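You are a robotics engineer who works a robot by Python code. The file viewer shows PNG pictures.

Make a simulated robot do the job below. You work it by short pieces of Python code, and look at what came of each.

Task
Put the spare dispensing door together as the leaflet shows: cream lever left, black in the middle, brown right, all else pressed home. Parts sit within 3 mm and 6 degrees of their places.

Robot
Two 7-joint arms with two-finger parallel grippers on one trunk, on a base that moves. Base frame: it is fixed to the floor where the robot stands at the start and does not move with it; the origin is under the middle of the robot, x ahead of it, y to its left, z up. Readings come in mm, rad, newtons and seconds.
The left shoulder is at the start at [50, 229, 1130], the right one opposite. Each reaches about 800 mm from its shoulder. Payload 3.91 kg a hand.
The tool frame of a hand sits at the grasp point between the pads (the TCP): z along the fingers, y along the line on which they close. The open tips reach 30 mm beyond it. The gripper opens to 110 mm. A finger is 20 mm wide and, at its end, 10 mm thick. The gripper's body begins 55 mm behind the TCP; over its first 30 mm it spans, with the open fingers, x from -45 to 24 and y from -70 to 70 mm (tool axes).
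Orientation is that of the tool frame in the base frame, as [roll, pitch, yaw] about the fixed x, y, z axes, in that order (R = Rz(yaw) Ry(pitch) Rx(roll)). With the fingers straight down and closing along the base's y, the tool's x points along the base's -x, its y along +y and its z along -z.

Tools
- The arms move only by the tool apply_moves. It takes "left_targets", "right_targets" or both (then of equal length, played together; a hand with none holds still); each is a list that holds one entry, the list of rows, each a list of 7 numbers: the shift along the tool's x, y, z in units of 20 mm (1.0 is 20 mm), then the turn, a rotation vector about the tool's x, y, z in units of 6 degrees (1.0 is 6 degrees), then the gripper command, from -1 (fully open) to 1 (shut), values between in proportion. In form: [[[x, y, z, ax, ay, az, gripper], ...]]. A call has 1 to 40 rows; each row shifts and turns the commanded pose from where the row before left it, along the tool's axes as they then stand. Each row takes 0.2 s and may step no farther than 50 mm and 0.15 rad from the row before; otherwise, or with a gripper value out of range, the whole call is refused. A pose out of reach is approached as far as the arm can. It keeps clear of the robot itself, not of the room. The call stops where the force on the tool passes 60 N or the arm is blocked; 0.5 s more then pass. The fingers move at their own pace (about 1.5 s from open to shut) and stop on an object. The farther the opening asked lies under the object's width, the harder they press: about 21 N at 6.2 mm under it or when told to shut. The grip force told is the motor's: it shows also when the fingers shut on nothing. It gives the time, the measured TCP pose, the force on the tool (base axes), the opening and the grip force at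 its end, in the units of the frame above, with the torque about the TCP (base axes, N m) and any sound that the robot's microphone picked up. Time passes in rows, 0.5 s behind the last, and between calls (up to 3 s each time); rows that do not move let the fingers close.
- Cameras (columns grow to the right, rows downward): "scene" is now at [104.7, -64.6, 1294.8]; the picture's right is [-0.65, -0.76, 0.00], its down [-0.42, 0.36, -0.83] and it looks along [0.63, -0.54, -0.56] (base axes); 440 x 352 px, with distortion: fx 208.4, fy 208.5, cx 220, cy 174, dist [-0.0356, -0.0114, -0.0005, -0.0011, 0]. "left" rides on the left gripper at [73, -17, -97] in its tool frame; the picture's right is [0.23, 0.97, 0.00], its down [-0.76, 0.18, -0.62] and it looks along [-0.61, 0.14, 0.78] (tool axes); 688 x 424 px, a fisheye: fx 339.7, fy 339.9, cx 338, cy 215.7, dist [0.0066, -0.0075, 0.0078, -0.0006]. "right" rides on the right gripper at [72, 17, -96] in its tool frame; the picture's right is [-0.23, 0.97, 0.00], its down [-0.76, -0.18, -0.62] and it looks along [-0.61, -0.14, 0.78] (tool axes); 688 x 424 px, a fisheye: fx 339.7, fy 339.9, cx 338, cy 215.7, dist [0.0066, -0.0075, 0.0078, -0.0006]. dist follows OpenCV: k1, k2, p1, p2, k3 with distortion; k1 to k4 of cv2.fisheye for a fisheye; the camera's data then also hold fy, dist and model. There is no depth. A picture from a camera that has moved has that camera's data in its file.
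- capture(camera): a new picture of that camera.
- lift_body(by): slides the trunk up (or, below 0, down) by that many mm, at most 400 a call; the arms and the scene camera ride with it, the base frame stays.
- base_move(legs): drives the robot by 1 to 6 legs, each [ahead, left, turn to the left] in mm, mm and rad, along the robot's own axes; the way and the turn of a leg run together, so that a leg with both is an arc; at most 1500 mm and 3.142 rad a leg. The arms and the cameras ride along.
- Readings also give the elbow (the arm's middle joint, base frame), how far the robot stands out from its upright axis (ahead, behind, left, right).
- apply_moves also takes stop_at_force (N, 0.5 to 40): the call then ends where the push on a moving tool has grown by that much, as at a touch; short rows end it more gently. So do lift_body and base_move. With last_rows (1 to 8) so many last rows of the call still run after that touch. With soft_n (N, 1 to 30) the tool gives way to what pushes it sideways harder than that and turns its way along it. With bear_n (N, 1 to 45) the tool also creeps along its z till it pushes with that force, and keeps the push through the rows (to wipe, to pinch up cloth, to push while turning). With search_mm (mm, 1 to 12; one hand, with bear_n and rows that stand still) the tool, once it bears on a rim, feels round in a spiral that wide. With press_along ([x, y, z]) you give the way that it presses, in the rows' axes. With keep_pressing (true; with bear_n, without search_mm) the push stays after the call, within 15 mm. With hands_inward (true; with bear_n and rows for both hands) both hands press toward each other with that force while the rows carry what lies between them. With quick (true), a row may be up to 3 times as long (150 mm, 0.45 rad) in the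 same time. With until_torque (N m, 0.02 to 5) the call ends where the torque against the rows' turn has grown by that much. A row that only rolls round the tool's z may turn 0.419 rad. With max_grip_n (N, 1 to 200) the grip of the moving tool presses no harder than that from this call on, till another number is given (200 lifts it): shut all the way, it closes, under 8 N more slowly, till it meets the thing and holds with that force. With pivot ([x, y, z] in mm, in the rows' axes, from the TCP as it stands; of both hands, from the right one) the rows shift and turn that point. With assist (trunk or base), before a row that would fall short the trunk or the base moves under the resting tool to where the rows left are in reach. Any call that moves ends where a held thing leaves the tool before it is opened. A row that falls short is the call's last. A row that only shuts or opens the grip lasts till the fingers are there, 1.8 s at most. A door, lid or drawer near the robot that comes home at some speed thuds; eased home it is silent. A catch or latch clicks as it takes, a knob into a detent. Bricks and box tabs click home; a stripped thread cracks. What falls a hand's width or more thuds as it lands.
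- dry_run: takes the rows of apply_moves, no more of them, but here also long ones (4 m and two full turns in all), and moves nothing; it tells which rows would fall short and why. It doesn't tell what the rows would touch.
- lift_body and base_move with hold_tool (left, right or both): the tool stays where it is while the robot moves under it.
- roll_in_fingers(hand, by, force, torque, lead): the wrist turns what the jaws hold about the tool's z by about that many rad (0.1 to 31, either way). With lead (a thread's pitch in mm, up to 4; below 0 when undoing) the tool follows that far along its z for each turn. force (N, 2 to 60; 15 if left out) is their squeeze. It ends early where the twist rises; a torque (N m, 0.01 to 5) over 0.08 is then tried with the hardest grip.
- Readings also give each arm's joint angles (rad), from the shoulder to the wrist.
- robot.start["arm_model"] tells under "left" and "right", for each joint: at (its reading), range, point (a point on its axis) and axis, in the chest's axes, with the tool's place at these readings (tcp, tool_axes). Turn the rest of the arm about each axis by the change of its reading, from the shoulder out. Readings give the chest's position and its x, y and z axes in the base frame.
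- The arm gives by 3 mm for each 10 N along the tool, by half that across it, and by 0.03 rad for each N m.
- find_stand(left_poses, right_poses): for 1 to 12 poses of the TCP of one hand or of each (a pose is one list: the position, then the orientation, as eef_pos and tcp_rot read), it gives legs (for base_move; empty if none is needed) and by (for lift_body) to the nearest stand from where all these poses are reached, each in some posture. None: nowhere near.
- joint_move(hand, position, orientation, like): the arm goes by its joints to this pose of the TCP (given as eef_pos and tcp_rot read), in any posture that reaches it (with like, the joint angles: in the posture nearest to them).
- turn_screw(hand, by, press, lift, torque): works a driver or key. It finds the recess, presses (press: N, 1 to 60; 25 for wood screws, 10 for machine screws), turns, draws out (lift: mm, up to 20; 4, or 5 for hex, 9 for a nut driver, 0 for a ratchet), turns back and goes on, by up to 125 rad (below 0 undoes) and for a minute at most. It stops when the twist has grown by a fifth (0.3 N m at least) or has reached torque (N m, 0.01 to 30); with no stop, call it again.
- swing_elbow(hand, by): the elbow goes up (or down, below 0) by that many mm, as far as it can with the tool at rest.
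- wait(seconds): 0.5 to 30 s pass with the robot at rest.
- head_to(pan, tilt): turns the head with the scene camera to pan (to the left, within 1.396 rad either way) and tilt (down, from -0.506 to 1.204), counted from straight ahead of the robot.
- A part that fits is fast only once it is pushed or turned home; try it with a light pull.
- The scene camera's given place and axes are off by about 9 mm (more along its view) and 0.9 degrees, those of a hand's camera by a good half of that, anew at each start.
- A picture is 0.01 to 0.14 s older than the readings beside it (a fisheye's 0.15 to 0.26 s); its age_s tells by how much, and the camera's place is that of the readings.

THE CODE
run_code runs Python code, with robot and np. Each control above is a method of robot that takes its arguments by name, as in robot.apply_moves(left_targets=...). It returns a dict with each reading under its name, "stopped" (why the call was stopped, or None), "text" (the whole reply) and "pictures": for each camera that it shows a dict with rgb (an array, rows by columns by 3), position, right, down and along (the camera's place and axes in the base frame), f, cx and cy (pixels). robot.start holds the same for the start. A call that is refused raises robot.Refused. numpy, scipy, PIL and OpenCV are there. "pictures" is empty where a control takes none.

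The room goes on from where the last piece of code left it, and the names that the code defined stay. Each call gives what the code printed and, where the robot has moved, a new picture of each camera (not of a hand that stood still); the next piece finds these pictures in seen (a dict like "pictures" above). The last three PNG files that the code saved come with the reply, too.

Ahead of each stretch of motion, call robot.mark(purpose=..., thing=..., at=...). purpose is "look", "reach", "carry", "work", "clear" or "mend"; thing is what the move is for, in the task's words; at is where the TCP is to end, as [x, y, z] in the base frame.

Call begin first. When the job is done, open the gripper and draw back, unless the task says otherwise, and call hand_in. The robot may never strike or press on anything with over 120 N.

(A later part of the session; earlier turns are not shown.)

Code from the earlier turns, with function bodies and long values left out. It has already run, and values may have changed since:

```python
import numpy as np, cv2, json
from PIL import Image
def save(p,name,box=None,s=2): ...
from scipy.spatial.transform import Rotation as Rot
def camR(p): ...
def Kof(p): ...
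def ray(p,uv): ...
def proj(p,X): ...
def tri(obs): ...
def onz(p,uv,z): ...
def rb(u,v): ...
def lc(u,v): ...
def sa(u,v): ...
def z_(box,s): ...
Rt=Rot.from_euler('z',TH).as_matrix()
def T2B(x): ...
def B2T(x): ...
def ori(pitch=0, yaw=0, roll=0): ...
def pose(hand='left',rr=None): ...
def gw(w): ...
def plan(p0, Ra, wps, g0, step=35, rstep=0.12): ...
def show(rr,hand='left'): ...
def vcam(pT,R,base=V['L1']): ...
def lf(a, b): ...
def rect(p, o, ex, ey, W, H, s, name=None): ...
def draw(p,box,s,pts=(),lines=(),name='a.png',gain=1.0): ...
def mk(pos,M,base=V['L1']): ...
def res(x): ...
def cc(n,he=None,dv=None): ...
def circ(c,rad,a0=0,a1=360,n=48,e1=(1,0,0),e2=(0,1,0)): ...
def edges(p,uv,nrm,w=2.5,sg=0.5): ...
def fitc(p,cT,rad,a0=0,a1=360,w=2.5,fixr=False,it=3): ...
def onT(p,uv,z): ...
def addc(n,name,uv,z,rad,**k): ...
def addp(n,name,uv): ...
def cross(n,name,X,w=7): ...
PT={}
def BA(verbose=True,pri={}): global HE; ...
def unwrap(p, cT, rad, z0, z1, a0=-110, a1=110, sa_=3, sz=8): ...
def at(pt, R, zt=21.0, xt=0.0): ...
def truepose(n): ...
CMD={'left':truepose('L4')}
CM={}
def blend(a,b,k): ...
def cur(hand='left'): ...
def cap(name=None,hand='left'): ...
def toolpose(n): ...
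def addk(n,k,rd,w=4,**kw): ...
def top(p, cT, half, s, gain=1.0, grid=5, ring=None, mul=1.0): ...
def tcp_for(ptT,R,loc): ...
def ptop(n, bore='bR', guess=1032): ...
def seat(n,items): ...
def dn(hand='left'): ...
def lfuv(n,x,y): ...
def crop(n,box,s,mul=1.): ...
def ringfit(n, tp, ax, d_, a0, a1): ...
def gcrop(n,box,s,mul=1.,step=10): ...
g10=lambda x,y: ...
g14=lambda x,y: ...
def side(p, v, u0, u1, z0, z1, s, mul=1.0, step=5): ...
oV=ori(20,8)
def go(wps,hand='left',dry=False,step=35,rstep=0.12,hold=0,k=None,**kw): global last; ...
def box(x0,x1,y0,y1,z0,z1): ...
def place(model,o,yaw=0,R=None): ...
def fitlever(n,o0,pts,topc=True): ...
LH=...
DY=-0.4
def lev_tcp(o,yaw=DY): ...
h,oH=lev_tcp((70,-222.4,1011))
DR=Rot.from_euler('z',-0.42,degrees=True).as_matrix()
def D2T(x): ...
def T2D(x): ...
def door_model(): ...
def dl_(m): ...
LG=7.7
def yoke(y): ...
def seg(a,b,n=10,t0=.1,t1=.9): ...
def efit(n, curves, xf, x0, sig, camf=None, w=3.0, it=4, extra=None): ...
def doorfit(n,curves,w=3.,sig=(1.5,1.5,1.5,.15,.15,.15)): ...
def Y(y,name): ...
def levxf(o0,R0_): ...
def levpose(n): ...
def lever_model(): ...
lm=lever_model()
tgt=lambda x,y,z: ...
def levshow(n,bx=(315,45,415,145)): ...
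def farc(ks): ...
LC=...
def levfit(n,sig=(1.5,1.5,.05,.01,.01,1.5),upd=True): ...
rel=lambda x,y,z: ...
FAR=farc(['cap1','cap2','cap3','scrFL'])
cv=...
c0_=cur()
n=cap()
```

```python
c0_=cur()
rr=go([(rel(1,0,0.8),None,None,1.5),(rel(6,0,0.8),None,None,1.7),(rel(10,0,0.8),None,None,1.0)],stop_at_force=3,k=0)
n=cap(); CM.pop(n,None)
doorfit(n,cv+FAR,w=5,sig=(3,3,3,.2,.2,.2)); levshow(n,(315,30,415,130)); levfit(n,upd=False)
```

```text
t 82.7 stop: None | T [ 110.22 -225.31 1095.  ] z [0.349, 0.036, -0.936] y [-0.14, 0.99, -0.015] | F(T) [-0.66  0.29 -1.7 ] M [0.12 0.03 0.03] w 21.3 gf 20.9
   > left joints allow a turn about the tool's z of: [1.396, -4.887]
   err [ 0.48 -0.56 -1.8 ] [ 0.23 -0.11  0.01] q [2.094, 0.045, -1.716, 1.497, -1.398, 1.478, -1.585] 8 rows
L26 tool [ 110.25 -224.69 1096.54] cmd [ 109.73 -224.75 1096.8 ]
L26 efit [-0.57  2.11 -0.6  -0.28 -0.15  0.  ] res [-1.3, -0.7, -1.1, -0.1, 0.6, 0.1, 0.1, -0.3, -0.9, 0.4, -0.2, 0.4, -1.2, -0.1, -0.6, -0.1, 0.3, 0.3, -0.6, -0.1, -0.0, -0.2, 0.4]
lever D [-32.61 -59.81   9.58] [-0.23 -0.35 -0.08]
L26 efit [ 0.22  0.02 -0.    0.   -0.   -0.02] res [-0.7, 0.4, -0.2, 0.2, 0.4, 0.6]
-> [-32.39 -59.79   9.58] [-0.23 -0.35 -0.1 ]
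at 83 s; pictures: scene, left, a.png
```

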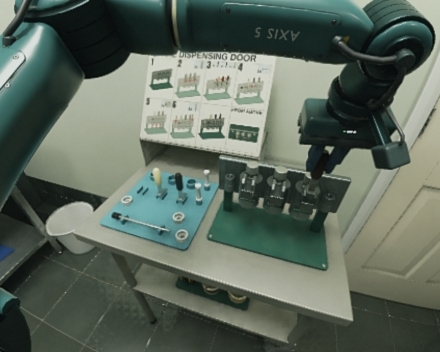

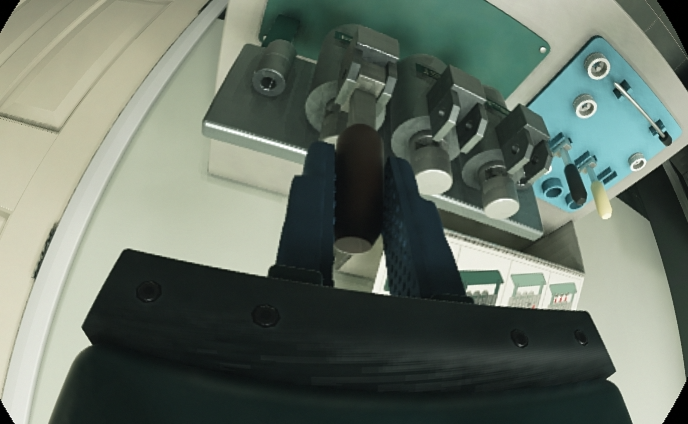

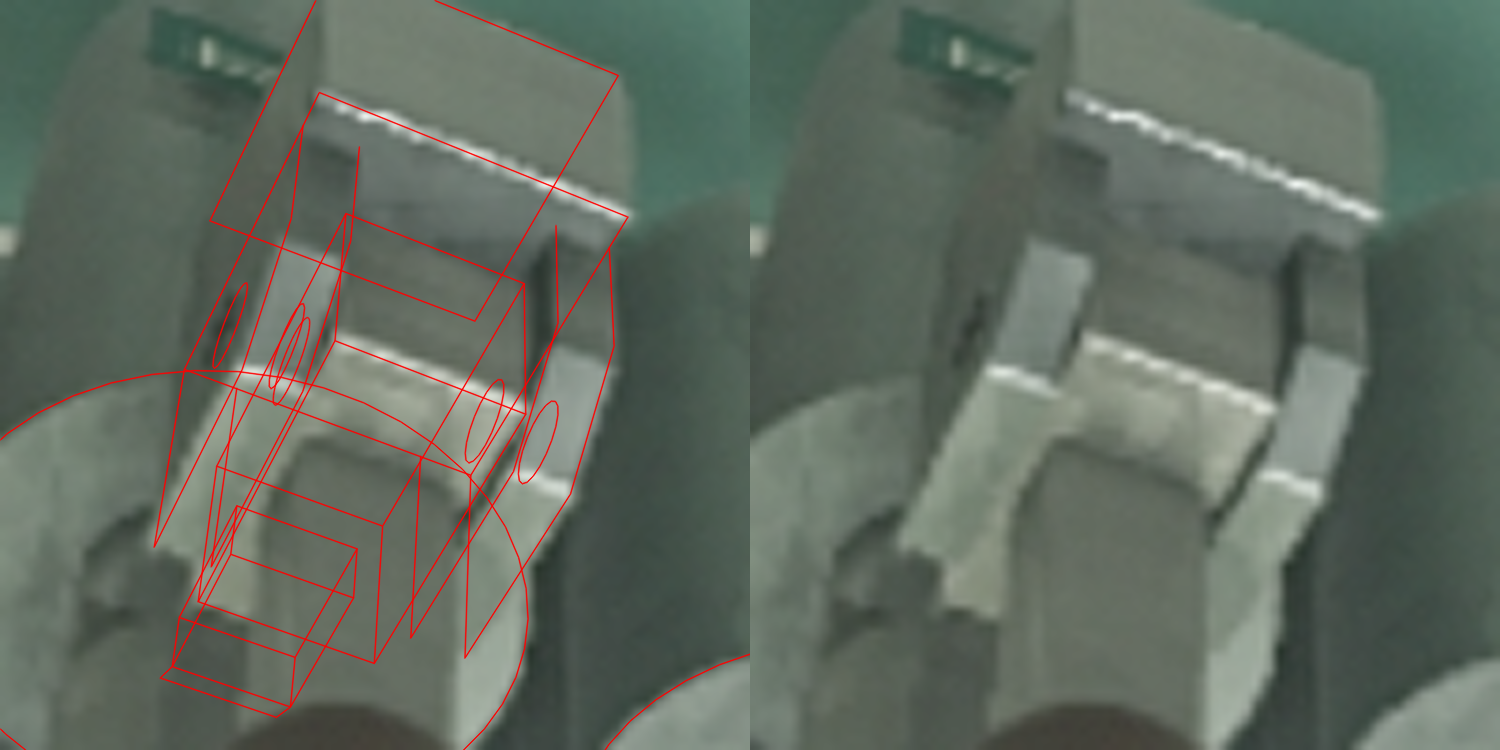

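```python
c0_=cur()
robot.mark(purpose="clear",thing="brown lever",at=T2B(c0_+[0,0,50]).round().tolist())
rr=go([(rel(-0.4,0,-0.7),None,None),(rel(-0.4,0,-0.7),None,gw(36))],k=0)
n=cap(); CM.pop(n,None)
doorfit(n,cv+FAR,w=5,sig=(3,3,3,.2,.2,.2)); levshow(n,(315,30,415,130)); levfit(n,upd=False)
```

```text
t 83.5 stop: None | T [ 109.78 -224.57 1095.2 ] z [0.35, 0.032, -0.936] y [-0.139, 0.99, -0.018] | F(T) [ 0.41 -0.03  0.6 ] M [-0.01  0.02  0.01] w 36.3 gf 0.1
   > left joints allow a turn about the tool's z of: [1.396, -4.887]
   err [ 0.44  0.17 -0.9 ] [ 0.02 -0.2  -0.07] q [2.094, 0.045, -1.716, 1.497, -1.4, 1.477, -1.585] 2 rows
L27 tool [ 109.98 -224.74 1095.86] cmd [ 109.33 -224.74 1096.1 ]
L27 efit [ 0.13  1.62 -0.18 -0.06 -0.06  0.02] res [-1.2, -0.7, -1.1, -0.2, 0.7, 0.1, 0.1, -0.4, -0.9, 0.4, -0.3, 0.4, -1.2, -0.1, -0.5, -0.1, 0.3, 0.2, -0.5, -0.1, 0.0, -0.4, 0.6]
lever D [-32.14 -60.08   9.33] [-0.1  -0.22 -0.09]
L27 efit [-0.76  0.4  -0.   -0.   -0.    1.73] res [-0.1, 0.3, -0.8, 0.5, 0.7, 0.3]
-> [-32.91 -59.69   9.33] [-0.1  -0.22  1.64]
at 84 s; pictures: scene, left, a.png
```

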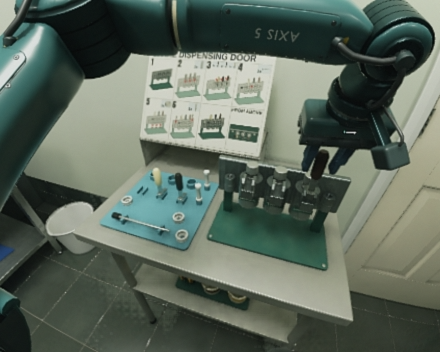

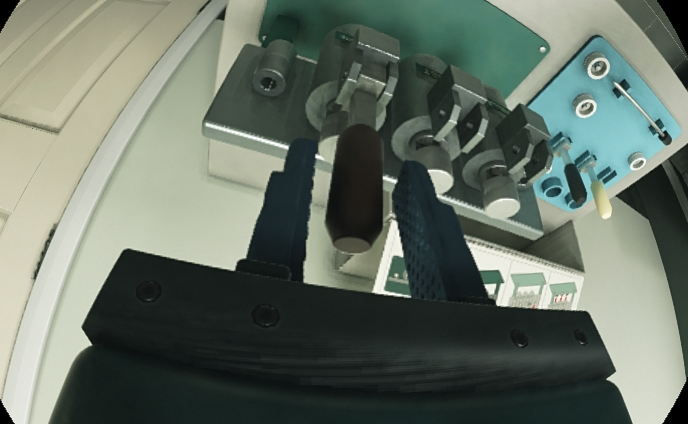

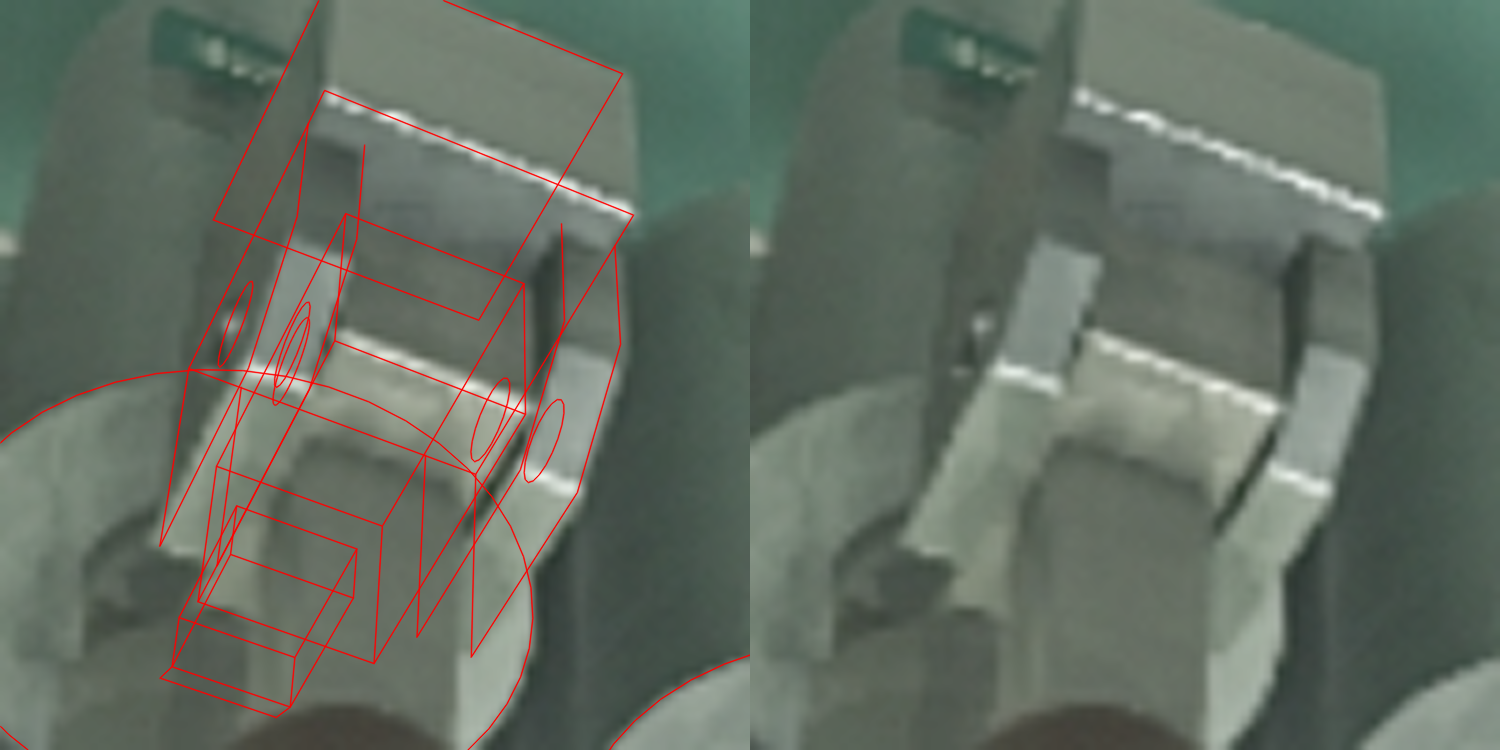

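```python
c0_=cur(); g=at((PT['black'][0],PT['black'][1],911),oV,zt=16)
rr=go([(c0_+[-14,0,48],None,gw(50),25)])
robot.mark(purpose="reach",thing="black lever",at=T2B(g).round().tolist())
rr=go([((95,-110,1140),oV,gw(50),42),((120,30,1085),oV,None,42),((165,95,1010),oV,None,35),(g+[0,0,50],oV,None,20)],hold=1)
n=cap(); CM.pop(n,None)
seat(n,[('black',7.0,dict(w=6)),('cream',7.2,dict(w=6)),('plugF',8.9,dict(w=5)),('plugB',8.9,dict(w=5))])
draw(cc(n),(160,0,560,260),3.5,lines=[T2B(circ(PT[k],7.1)) for k in ('black','cream')]+[T2B(circ(PT[k],8.9)) for k in ('plugF','plugB')]);
```

```text
t 84.5 stop: None | T [  97.71 -226.97 1143.3 ] z [0.349, 0.032, -0.936] y [-0.138, 0.99, -0.017] | F(T) [-0.04  0.2   0.2 ] M [-0.01  0.02  0.  ] w 50.1 gf 0.0
   > left joints allow a turn about the tool's z of: [1.396, -4.887]
   err [ 2.38 -2.23 -0.8 ] [ 0.07 -0.14 -0.11] q [2.162, 0.038, -1.648, 1.452, -1.335, 1.56, -1.614] 2 rows
t 87.6 stop: None | T [184.94 104.7  977.5 ] z [0.339, 0.044, -0.94] y [-0.138, 0.99, -0.003] | F(T) [ 0.27 -0.36  0.4 ] M [-0.02 -0.02 -0.02] w 50.1 gf 0.1
   > left joints allow a turn about the tool's z of: [0.873, -5.061]
   err [2.11 2.   1.46] [-0.19 -0.02 -0.08] q [1.876, 0.894, -1.904, 1.745, -1.691, 1.246, -2.142] 14 rows
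L28 tool [184.83 104.6  977.18] cmd [184.31 104.1  977.06]
L28 black [190.06 103.37 932.96] 6.95 0.1
L28 cream [190.45 174.13 932.91] 7.36 0.11
L28 plugF [197.11  47.93 900.35] 8.95 0.07
L28 plugB [268.8   47.12 899.49] 9.1 0.14
L28 dv [-0.78  0.6  -0.83  0.06 -0.   -0.  ] res [-0.1 -0.3  0.2  0.1  0.3  1.2 -0.3 -0.3]
at 88 s; pictures: scene, left, a.png
```

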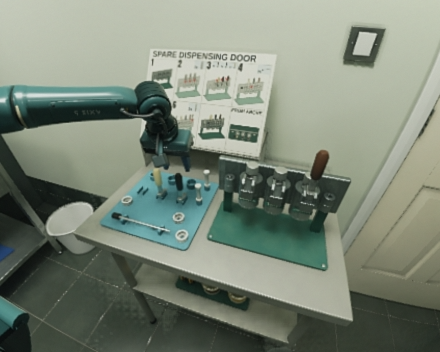

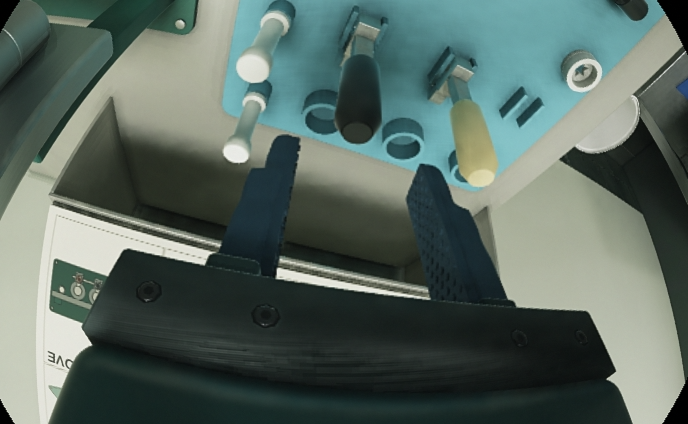

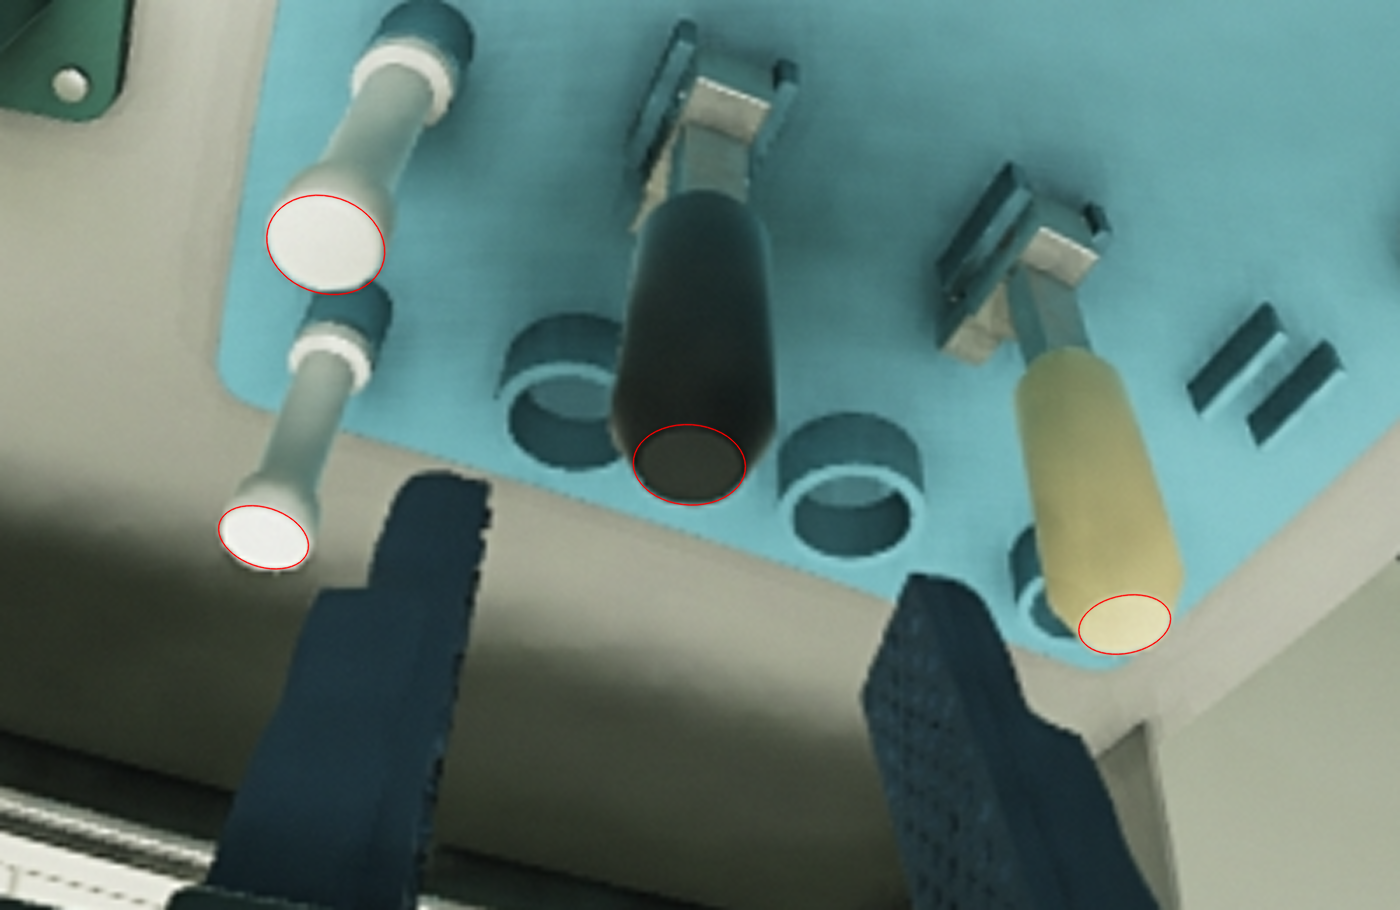

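```python
CMD['left']=truepose('L28')
g=at((PT['black'][0],PT['black'][1],911),oV,zt=16)
robot.mark(purpose="reach",thing="black lever",at=T2B(g).round().tolist())
rr=go([(g,oV,gw(40),17),(g,oV,1.0)])
n=cap(); CM.pop(n,None)
seat(n,[('cream',7.2,dict(w=6)),('plugF',8.9,dict(w=6)),('plugB',8.9,dict(w=5)),('cap3',15.7,dict(w=4))])
def lev_init(n,k):
    pt,Rr=truepose(n); o=PT[k]-[2.7,0,96.9]; o[2]=836.2
    LH['o']=Rr.T@(T2B(o)-pt); LH['R']=Rr.T@Rt
    levfit(n,sig=(1.5,1.5,.05,.01,.01,2)); o2,R=levpose(n); print('shift',o2-o,'in hand',LH['o'])
    c,rd,e=fitc(cc(n),o2+[2.7,0,97],7.1,w=5,a0=-60,a1=200,fixr=True); print('top offset',c-(o2+[2.7,0,97]),e)
    a=draw(cc(n),(320,40,410,265),4.5,lines=place(lm+[circ((2.7,0,97),7.1)],o2,R=R),gain=1.5,name=None); b=draw(cc(n),(320,40,410,265),4.5,gain=1.5,name=None)
    Image.fromarray(np.hstack([a,b])).save('a.png')
lev_init(n,'black')
```

```text
t 89.2 stop: None | T [181.5   98.49 924.3 ] z [0.337, 0.05, -0.94] y [-0.138, 0.99, 0.003] | F(T) [-0.05  3.04 -1.3 ] M [0.19 0.05 0.03] w 21.2 gf 20.7
   > left joints allow a turn about the tool's z of: [0.873, -5.061]
   err [-1.33 -4.21 -1.74] [ 0.18  0.09 -0.06] q [1.78, 0.883, -1.939, 1.765, -1.794, 1.162, -2.068] 4 rows
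L29 tool [182.32 100.62 925.15] cmd [182.63 102.07 925.77]
L29 cream [191.9  174.7  932.91] 7.63 0.15
L29 plugF [196.97  46.89 900.35] 8.97 0.14
L29 plugB [269.28  46.32 899.49] 9.35 0.2
L29 cap3 [134.11 261.1  840.4 ] 15.79 0.1
L29 dv [-0.31  2.02 -0.73 -0.17  0.02 -0.31] res [ 0.4 -1.  -0.   1.4 -0.4 -0.6 -0.   0.5]
L29 efit [ 1.32 -0.05 -0.    0.    0.   -0.89] res [-0.6, 0.0, 0.5, 1.0, -0.3, -0.1]
-> [  35.12  266.28 -162.69] [ 0.    0.   -0.47]
shift [ 1.32 -0.05  0.02] in hand [24.44  1.5  84.3 ]
top offset [-2.14 -2.17  0.  ] 0.27044436599081667
at 89 s; pictures: scene, left, a.png
```

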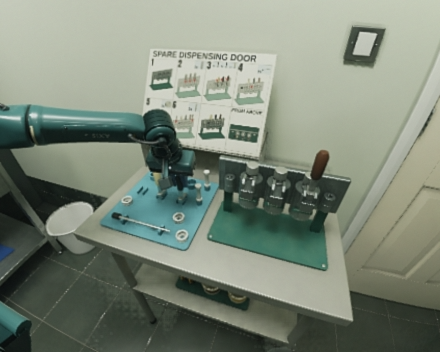

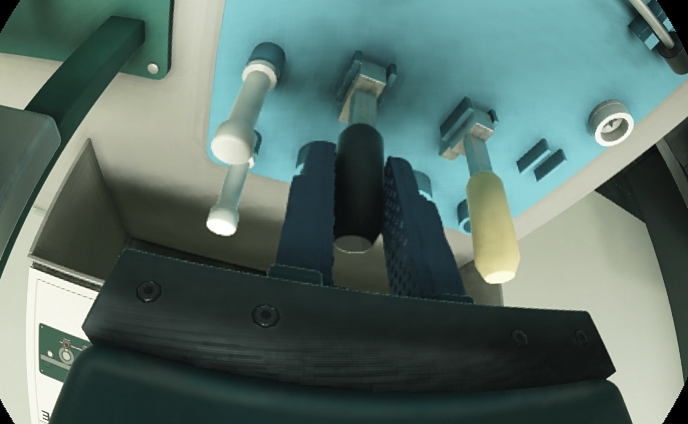

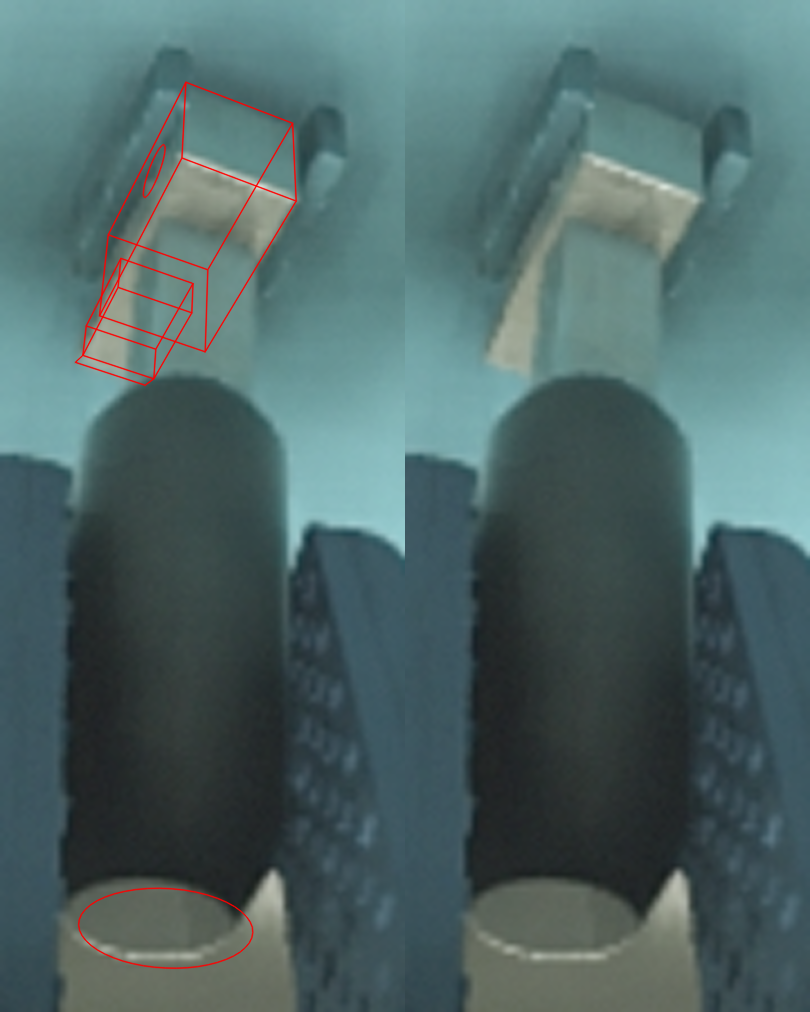

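```python
LH['R']=oH.T@Rt@Rot.from_euler('z',DY,degrees=True).as_matrix(); LH['o']=LH['o']+[0,-0.2,0]
c0_=cur()
def lt(x,y,z): return lev_tcp(D2T((x,y,z)))[0]
h=lt(-68,-1.0,11.5)
wps=[(c0_+[0,1,18],None,None,9),((135,85,1000),None,None,32),((75,0,1075),oH,None,42),((52,-100,1098),oH,None,42),(lt(-97,2,11.5),oH,None,35),(lt(-78,-1,11.5),oH,None,10),(h,oH,None,5)]
robot.mark(purpose="carry",thing="black lever to the middle yoke",at=T2B(lt(-34,0,10)).round().tolist())
rr=go(wps,hold=1,k=.5)
n=cap(); CM.pop(n,None)
cvM=[Y(0,'RoSl'),Y(0,'RiSl'),Y(0,'RoTop'),Y(60,'RoSl'),Y(60,'RiSl'),Y(60,'LiSl'),Y(60,'LoSl'),Y(60,'LiTop'),Y(60,'LoTop'),Y(60,'LiBase'),Y(60,'blkbot'),Y(-60,'blkbot'),Y(-60,'blkL'),Y(-60,'LoSl'),
    circ((0,0,0),24.9,215,300,16),circ((12.8,-112,-20),11.5,-100,100,16),circ((0,-60,0),24.9,30,130,16)]
doorfit(n,cvM+FAR,w=6,sig=(3,3,3,.2,.2,.2)); levfit(n); levshow(n)
draw(cc(n),(150,30,600,260),3.4,lines=dl_(cvM+FAR),name='b.png',gain=1.4);
```

```text
t 93.4 stop: None | T [  74.36 -164.55 1097.2 ] z [0.348, 0.032, -0.937] y [-0.14, 0.99, -0.018] | F(T) [ 1.22  0.02 -1.5 ] M [ 0.04  0.05 -0.01] w 21.1 gf 20.7
   > left joints allow a turn about the tool's z of: [1.396, -5.061]
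   err [-1.07 -0.62 -0.74] [-0.15 -0.06  0.13] q [2.121, 0.255, -1.686, 1.789, -1.403, 1.494, -1.501] 20 rows
L30 tool [  74.96 -164.61 1097.34] cmd [  74.9  -164.24 1097.57]
L30 efit [-1.84  1.54 -0.32 -0.03 -0.13 -0.08] res [0.4, 0.1, -1.1, 0.3, -0.1, -0.1, -0.4, -0.8, 0.4, -0.3, -0.2, -0.1, -1.7, -0.4, 0.2, 0.1, 0.1, -0.1, -0.1, 0.0, 0.5]
L30 efit [ 0.23  0.02 -0.    0.    0.   -0.03] res [-0.4, 0.1, 0.4, 0.3, -0.2, -0.2]
-> [-70.07  -1.07  10.35] [-0.13 -0.13  0.06]
lever D [-70.07  -1.07  10.34] [-0.13 -0.13  0.06]
at 93 s; pictures: scene, left, a.png, b.png
```

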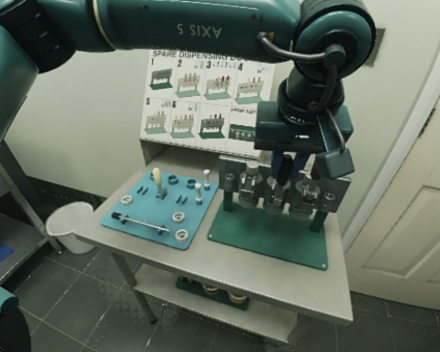

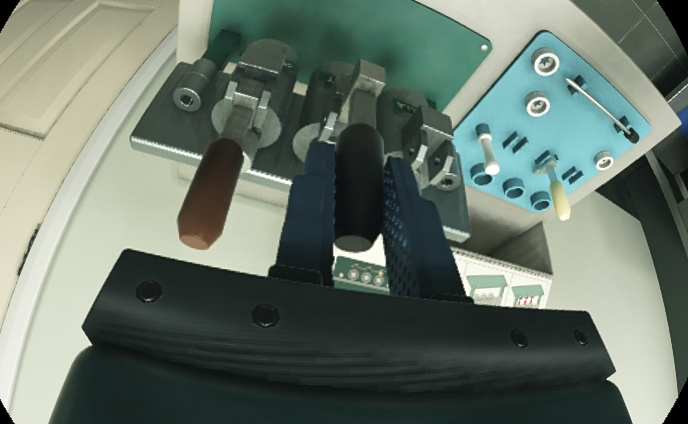

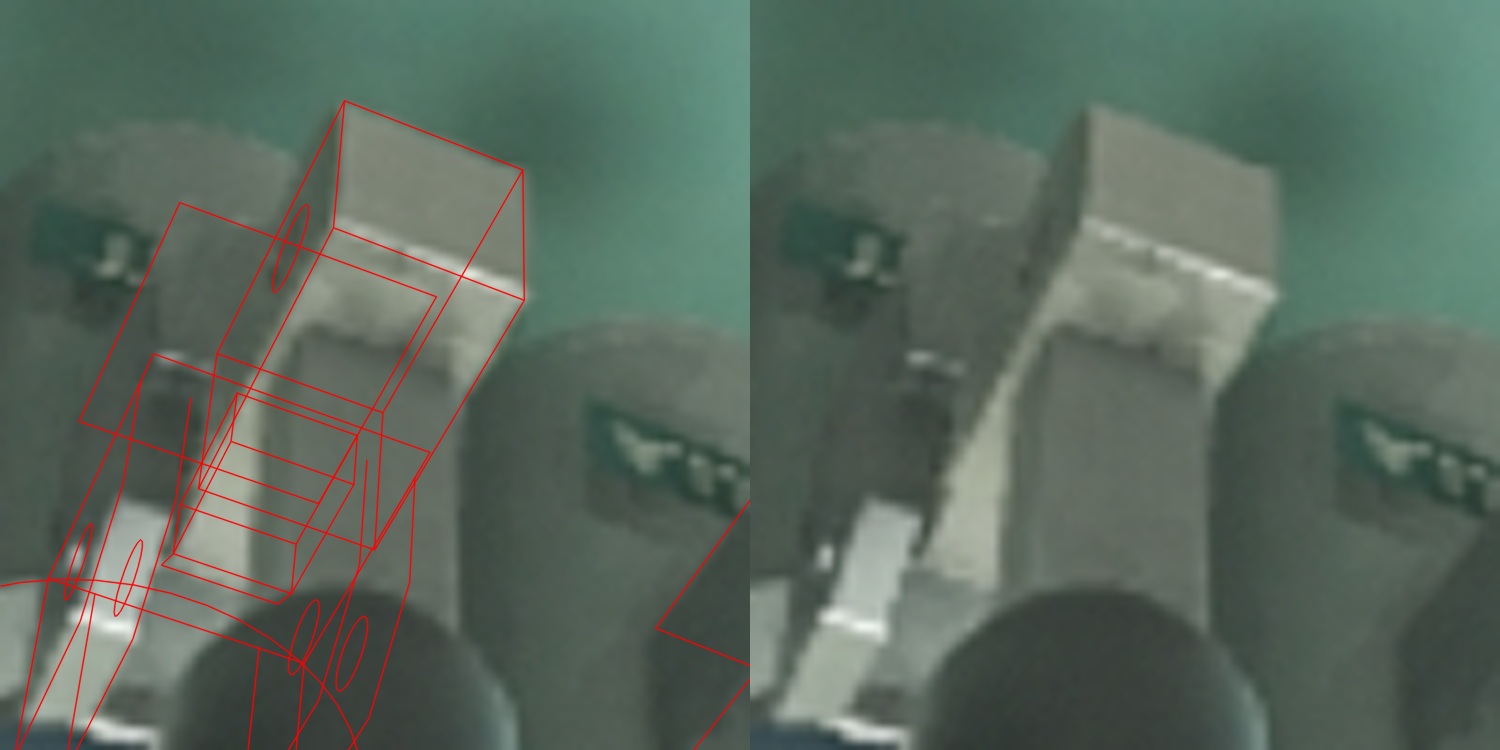

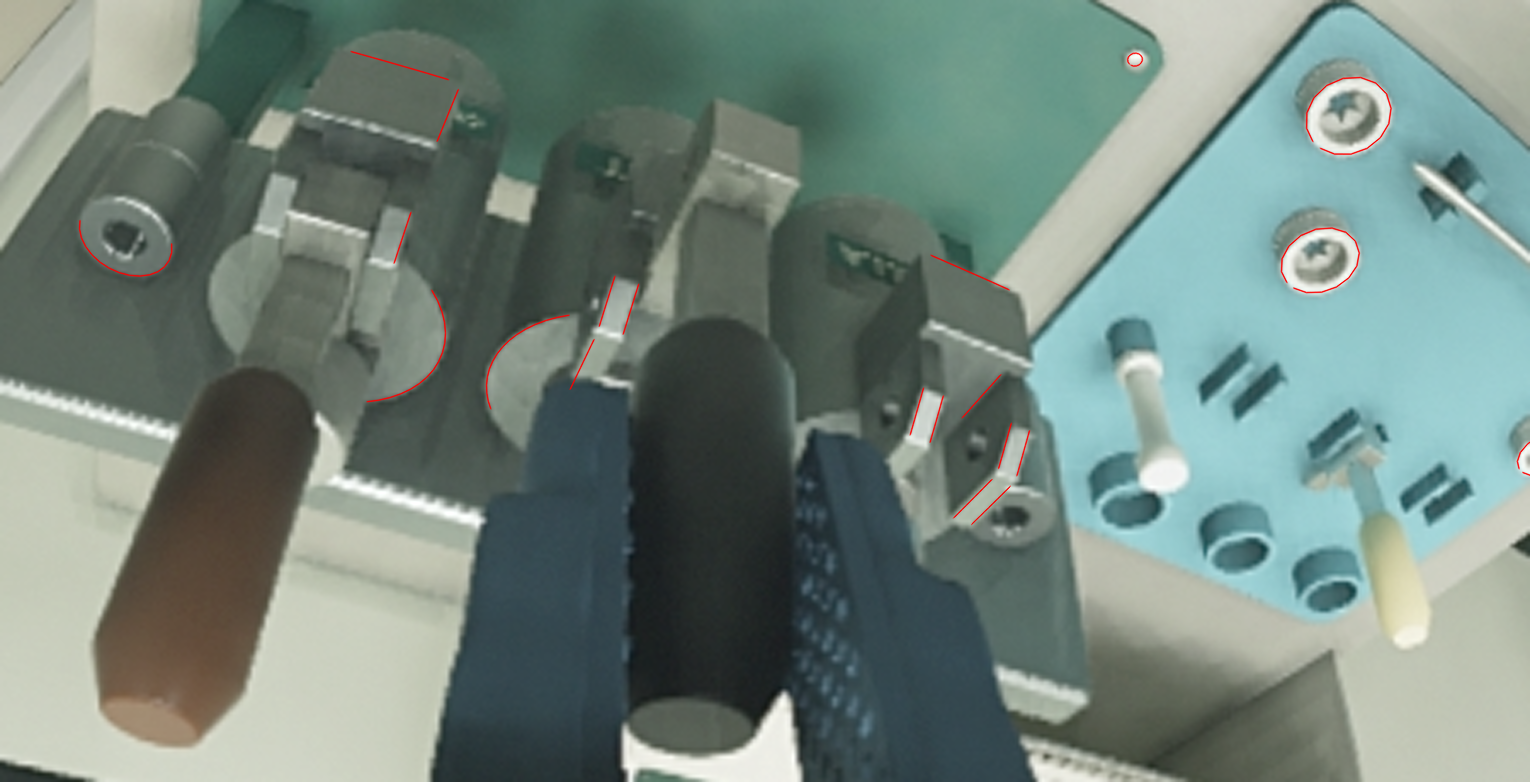

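```python
c0_=cur()
robot.mark(purpose="work",thing="slide the black lever's toe into the slot",at=T2B(lt(-34,0,10)).round().tolist())
rr=go([(rel(5,1.05,0.2),None,None,2.5),(rel(11,1.05,0.2),None,None,2),(rel(24,1.05,0.0),None,None,4.4),(rel(33,1.05,0.0),None,None,2.3)],stop_at_force=3.5,k=0)
n=cap(); CM.pop(n,None)
cvM2=[Y(0,'RoTop'),Y(0,'LoSl'),Y(0,'blkbot'),Y(0,'blkL')]+cvM[3:]
doorfit(n,cvM2+FAR,w=6,sig=(3,3,3,.2,.2,.2)); levshow(n,(315,30,415,130)); levfit(n,upd=False)
```

```text
t 96.3 stop: None | T [ 107.98 -163.31 1097.9 ] z [0.346, 0.033, -0.938] y [-0.14, 0.99, -0.016] | F(T) [-0.09  0.49 -2.1 ] M [-0.01  0.08 -0.01] w 21.1 gf 21.0
   > left joints allow a turn about the tool's z of: [1.396, -4.712]
   err [0.08 0.12 0.33] [0.02 0.04 0.05] q [2.087, 0.239, -1.702, 1.67, -1.426, 1.492, -1.602] 13 rows
L31 tool [ 108.06 -163.53 1097.56] cmd [ 107.9  -163.43 1097.57]
L31 efit [-1.29  0.97 -0.71 -0.01  0.05 -0.03] res [-1.6, -0.3, -0.4, -0.2, 0.8, 0.2, 0.3, -1.1, -0.9, 0.4, -0.2, -0.0, -0.2, -0.9, -0.5, 0.0, 0.4, 0.1, -0.0, -0.1, -0.1, 0.6]
lever D [-36.58   0.11  10.37] [-0.1   0.09  0.1 ]
L31 efit [ 0.1  -0.03 -0.    0.   -0.    0.45] res [-0.5, 0.4, 0.0, 0.1, -0.1, 0.0]
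-> [-36.48   0.08  10.37] [-0.1   0.08  0.55]
at 96 s; pictures: scene, left, a.png
```

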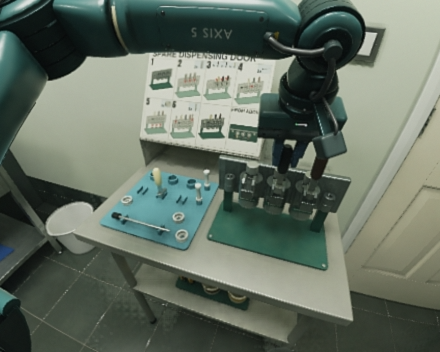

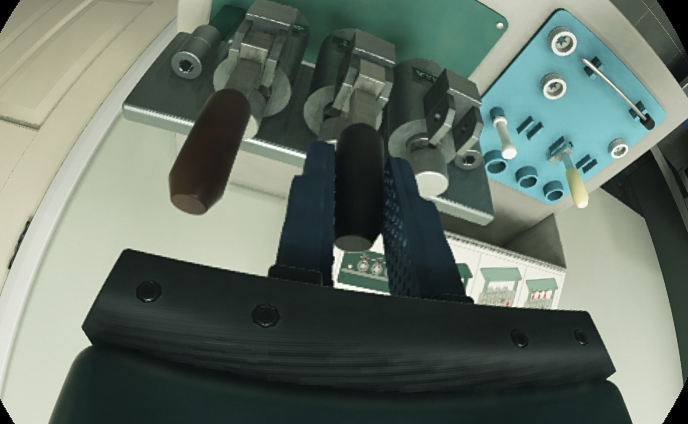

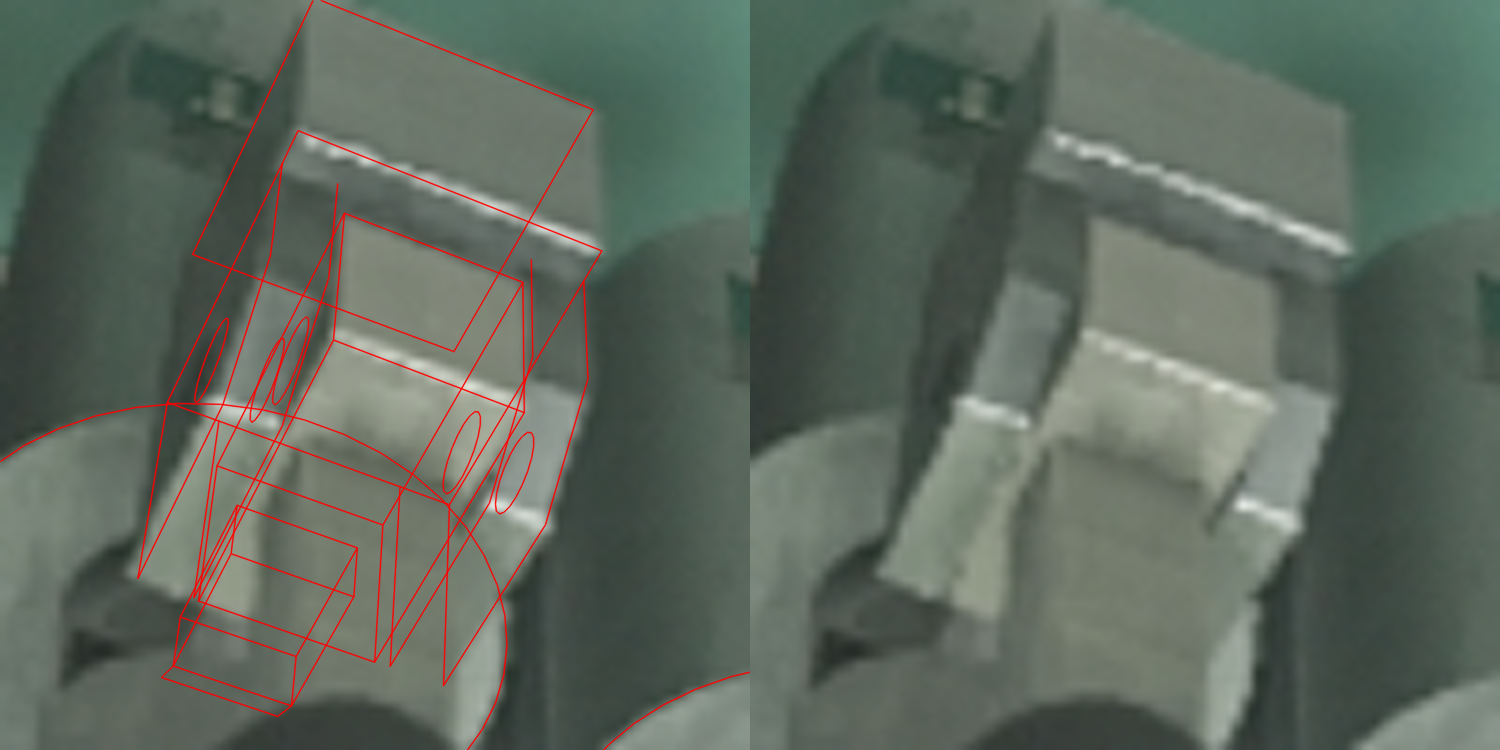

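```python
for n,k in (('L28','black'),('L19','brown')):
    p=cc(n); c,rd,e=fitc(p,PT[k],7.1,w=3); o=c-[2.7,0,97]
    print(k,c,PT[k]); efit(n,LC,levxf(o,np.eye(3)),np.zeros(6),(1.5,1.5,.05,.01,.01,2),w=2.5)
ims=[]
for n,k,sg in (('L11','black',-1),('L10','black',-1),('L11','cream',-1),('L15','black',1)):
    p=cc(n); c,rd,e=fitc(p,PT[k],7.1,w=3); print(n,k,c-PT[k])
    u0=c[0]-2.7; im=np.ascontiguousarray(np.clip(rect(p,(u0-14,c[1]+7*sg,c[2]-97+16),(1,0,0),(0,0,-1),50,22,15)*1.3,0,255).astype(np.uint8))
    for x in (-10,-5,0,5,10,15,20,25,30,35):
        for z in (-5,0,5,10,15): cv2.circle(im,(int((x+14)*15),int((16-z)*15)),2 if x==0 and z==0 else 1,(255,0,0),-1)
    ims.append(im)
Image.fromarray(np.vstack([np.hstack(ims[:2]),np.hstack(ims[2:])])).save('a.png')
# lug side
ims=[]
for n,y in (('L7',-12),('L9',-12),('L13',48),('L13',-60-LG)):
    im=np.ascontiguousarray(np.clip(rect(cc(n),D2T((-54,y,26)),DR[:,0],(0,0,-1),40,30,15)*2.0,0,255).astype(np.uint8))
    for x in range(-49,-14,5):
        for z in (0,5,10,15,20,25): cv2.circle(im,(int((x+54)*15),int((26-z)*15)),3 if x==-34 and z==10 else 1,(255,0,0),-1)
    ims.append(im)
Image.fromarray(np.vstack([np.hstack(ims[:2]),np.hstack(ims[2:])])).save('b.png')
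```

```text
black [188.39 103.59 932.96] [188.25 103.46 932.96]
L28 efit [-1.32  0.11  0.   -0.   -0.    0.22] res [0.2, 0.1, -0.4, -0.5, 0.5, 0.0]
brown [188.98 244.01 933.48] [189.15 243.99 933.48]
L19 efit [-1.86  0.2  -0.   -0.    0.    0.46] res [0.3, 0.1, -0.1, 0.1, -0.2, -0.1]
L11 black [0.08 0.02 0.  ]
L10 black [0.02 0.01 0.  ]
L11 cream [-0.12  0.05  0.  ]
L15 black [-0.31 -0.32  0.  ]
at 96 s; pictures: a.png, b.png
```

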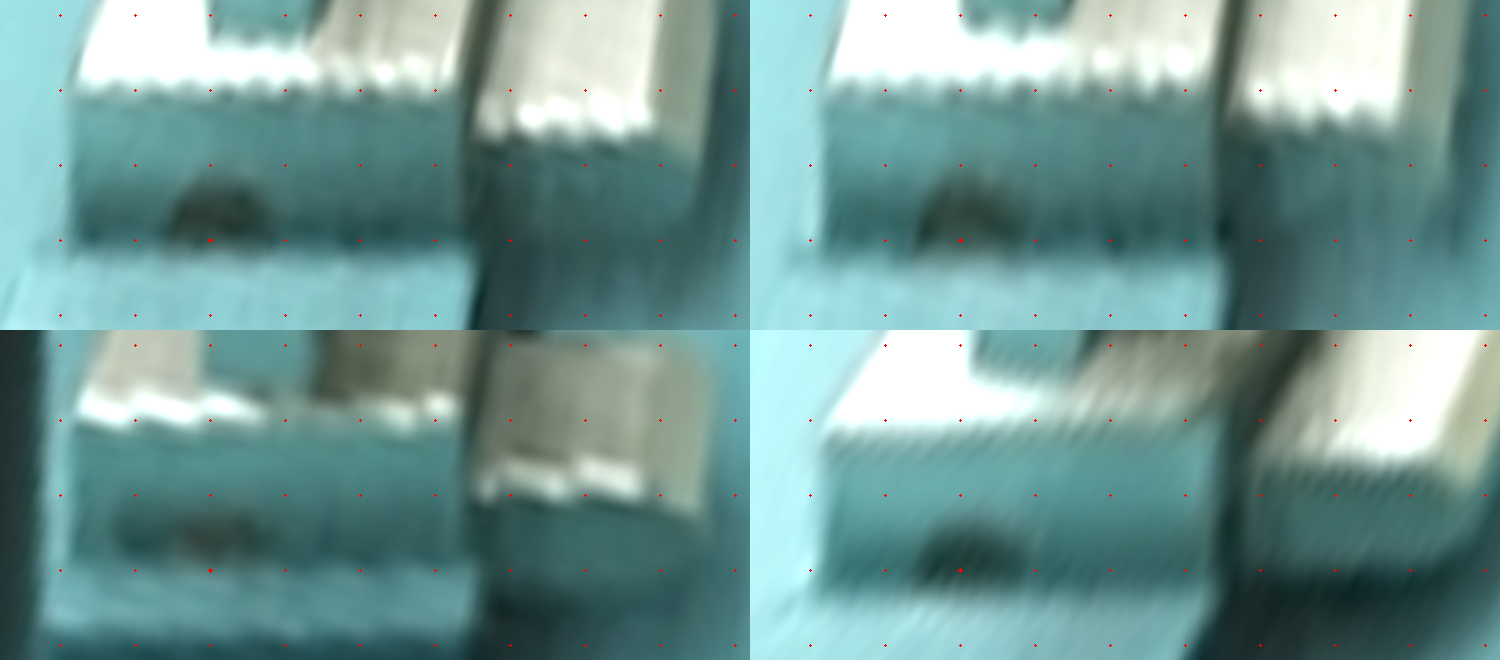

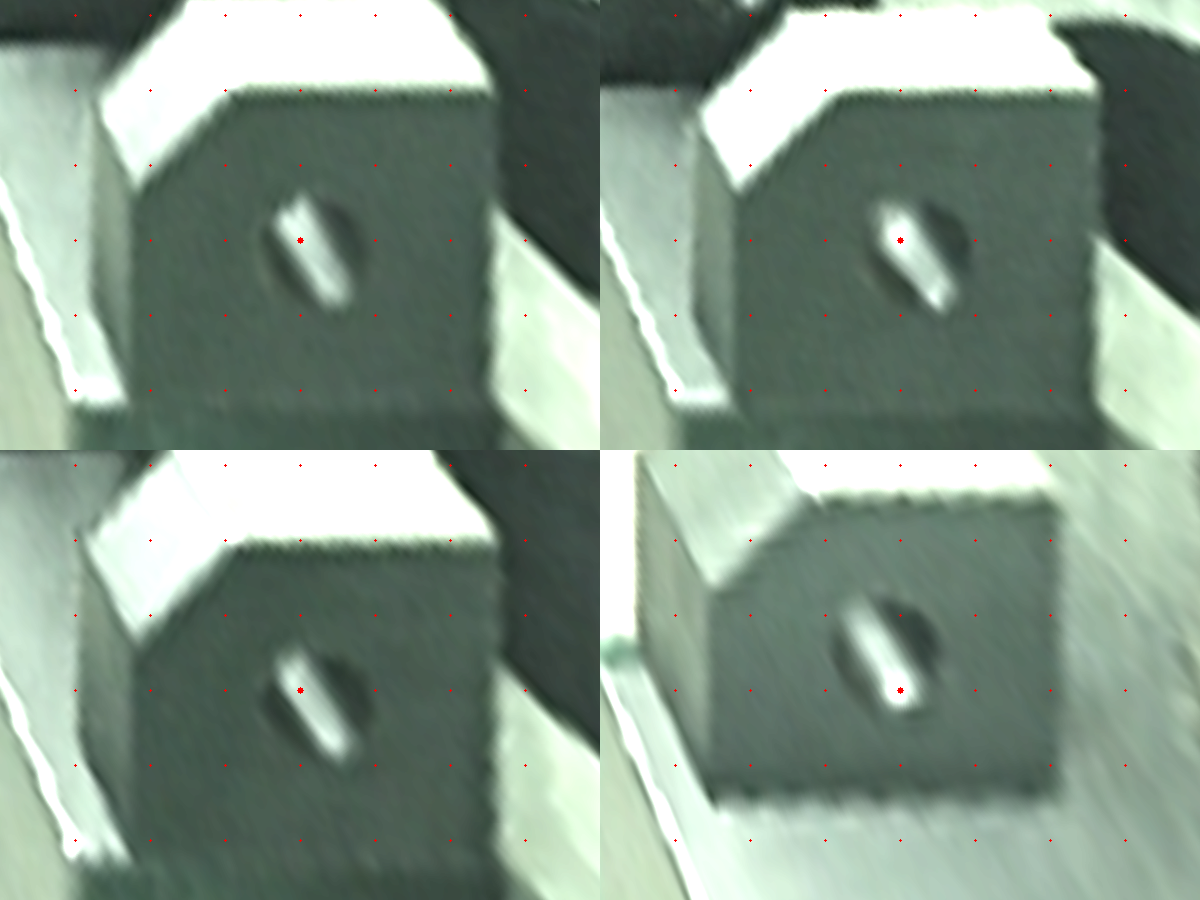

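```python
c0_=cur()
rr=go([(rel(4.3,0,-0.4),None,None,1.1)],stop_at_force=3,k=0)
n=cap(); CM.pop(n,None)
doorfit(n,cvM2+FAR,w=6,sig=(3,3,3,.2,.2,.2)); levshow(n,(315,30,415,130)); levfit(n,upd=False)
```

```text
t 97.4 stop: None | T [ 112.5  -164.11 1097.1 ] z [0.346, 0.037, -0.938] y [-0.14, 0.99, -0.013] | F(T) [-2.12  1.04 -1.  ] M [0.11 0.15 0.01] w 21.1 gf 21.0
   > left joints allow a turn about the tool's z of: [1.396, -4.712]
   err [ 0.29 -0.65 -0.07] [0.23 0.07 0.07] q [2.084, 0.232, -1.705, 1.655, -1.428, 1.494, -1.613] 4 rows
L32 tool [ 112.28 -163.99 1097.44] cmd [ 112.2  -163.46 1097.17]
L32 efit [-0.82  1.29 -0.98 -0.06 -0.05 -0.11] res [-1.7, -0.4, -0.4, -0.5, 0.7, 0.3, 0.1, -0.7, -0.9, 0.3, -0.1, 0.0, 1.3, -1.2, -0.3, 0.1, 0.3, -0.1, -0.0, 0.1, -0.1, 0.6]
lever D [-32.03  -0.04  10.28] [0.08 0.08 0.06]
L32 efit [-0.03  0.01 -0.    0.   -0.    0.31] res [-0.3, 0.3, -0.0, 0.3, -1.1, 0.0]
-> [-32.05  -0.04  10.27] [0.08 0.08 0.37]
at 97 s; pictures: scene, left, a.png
```

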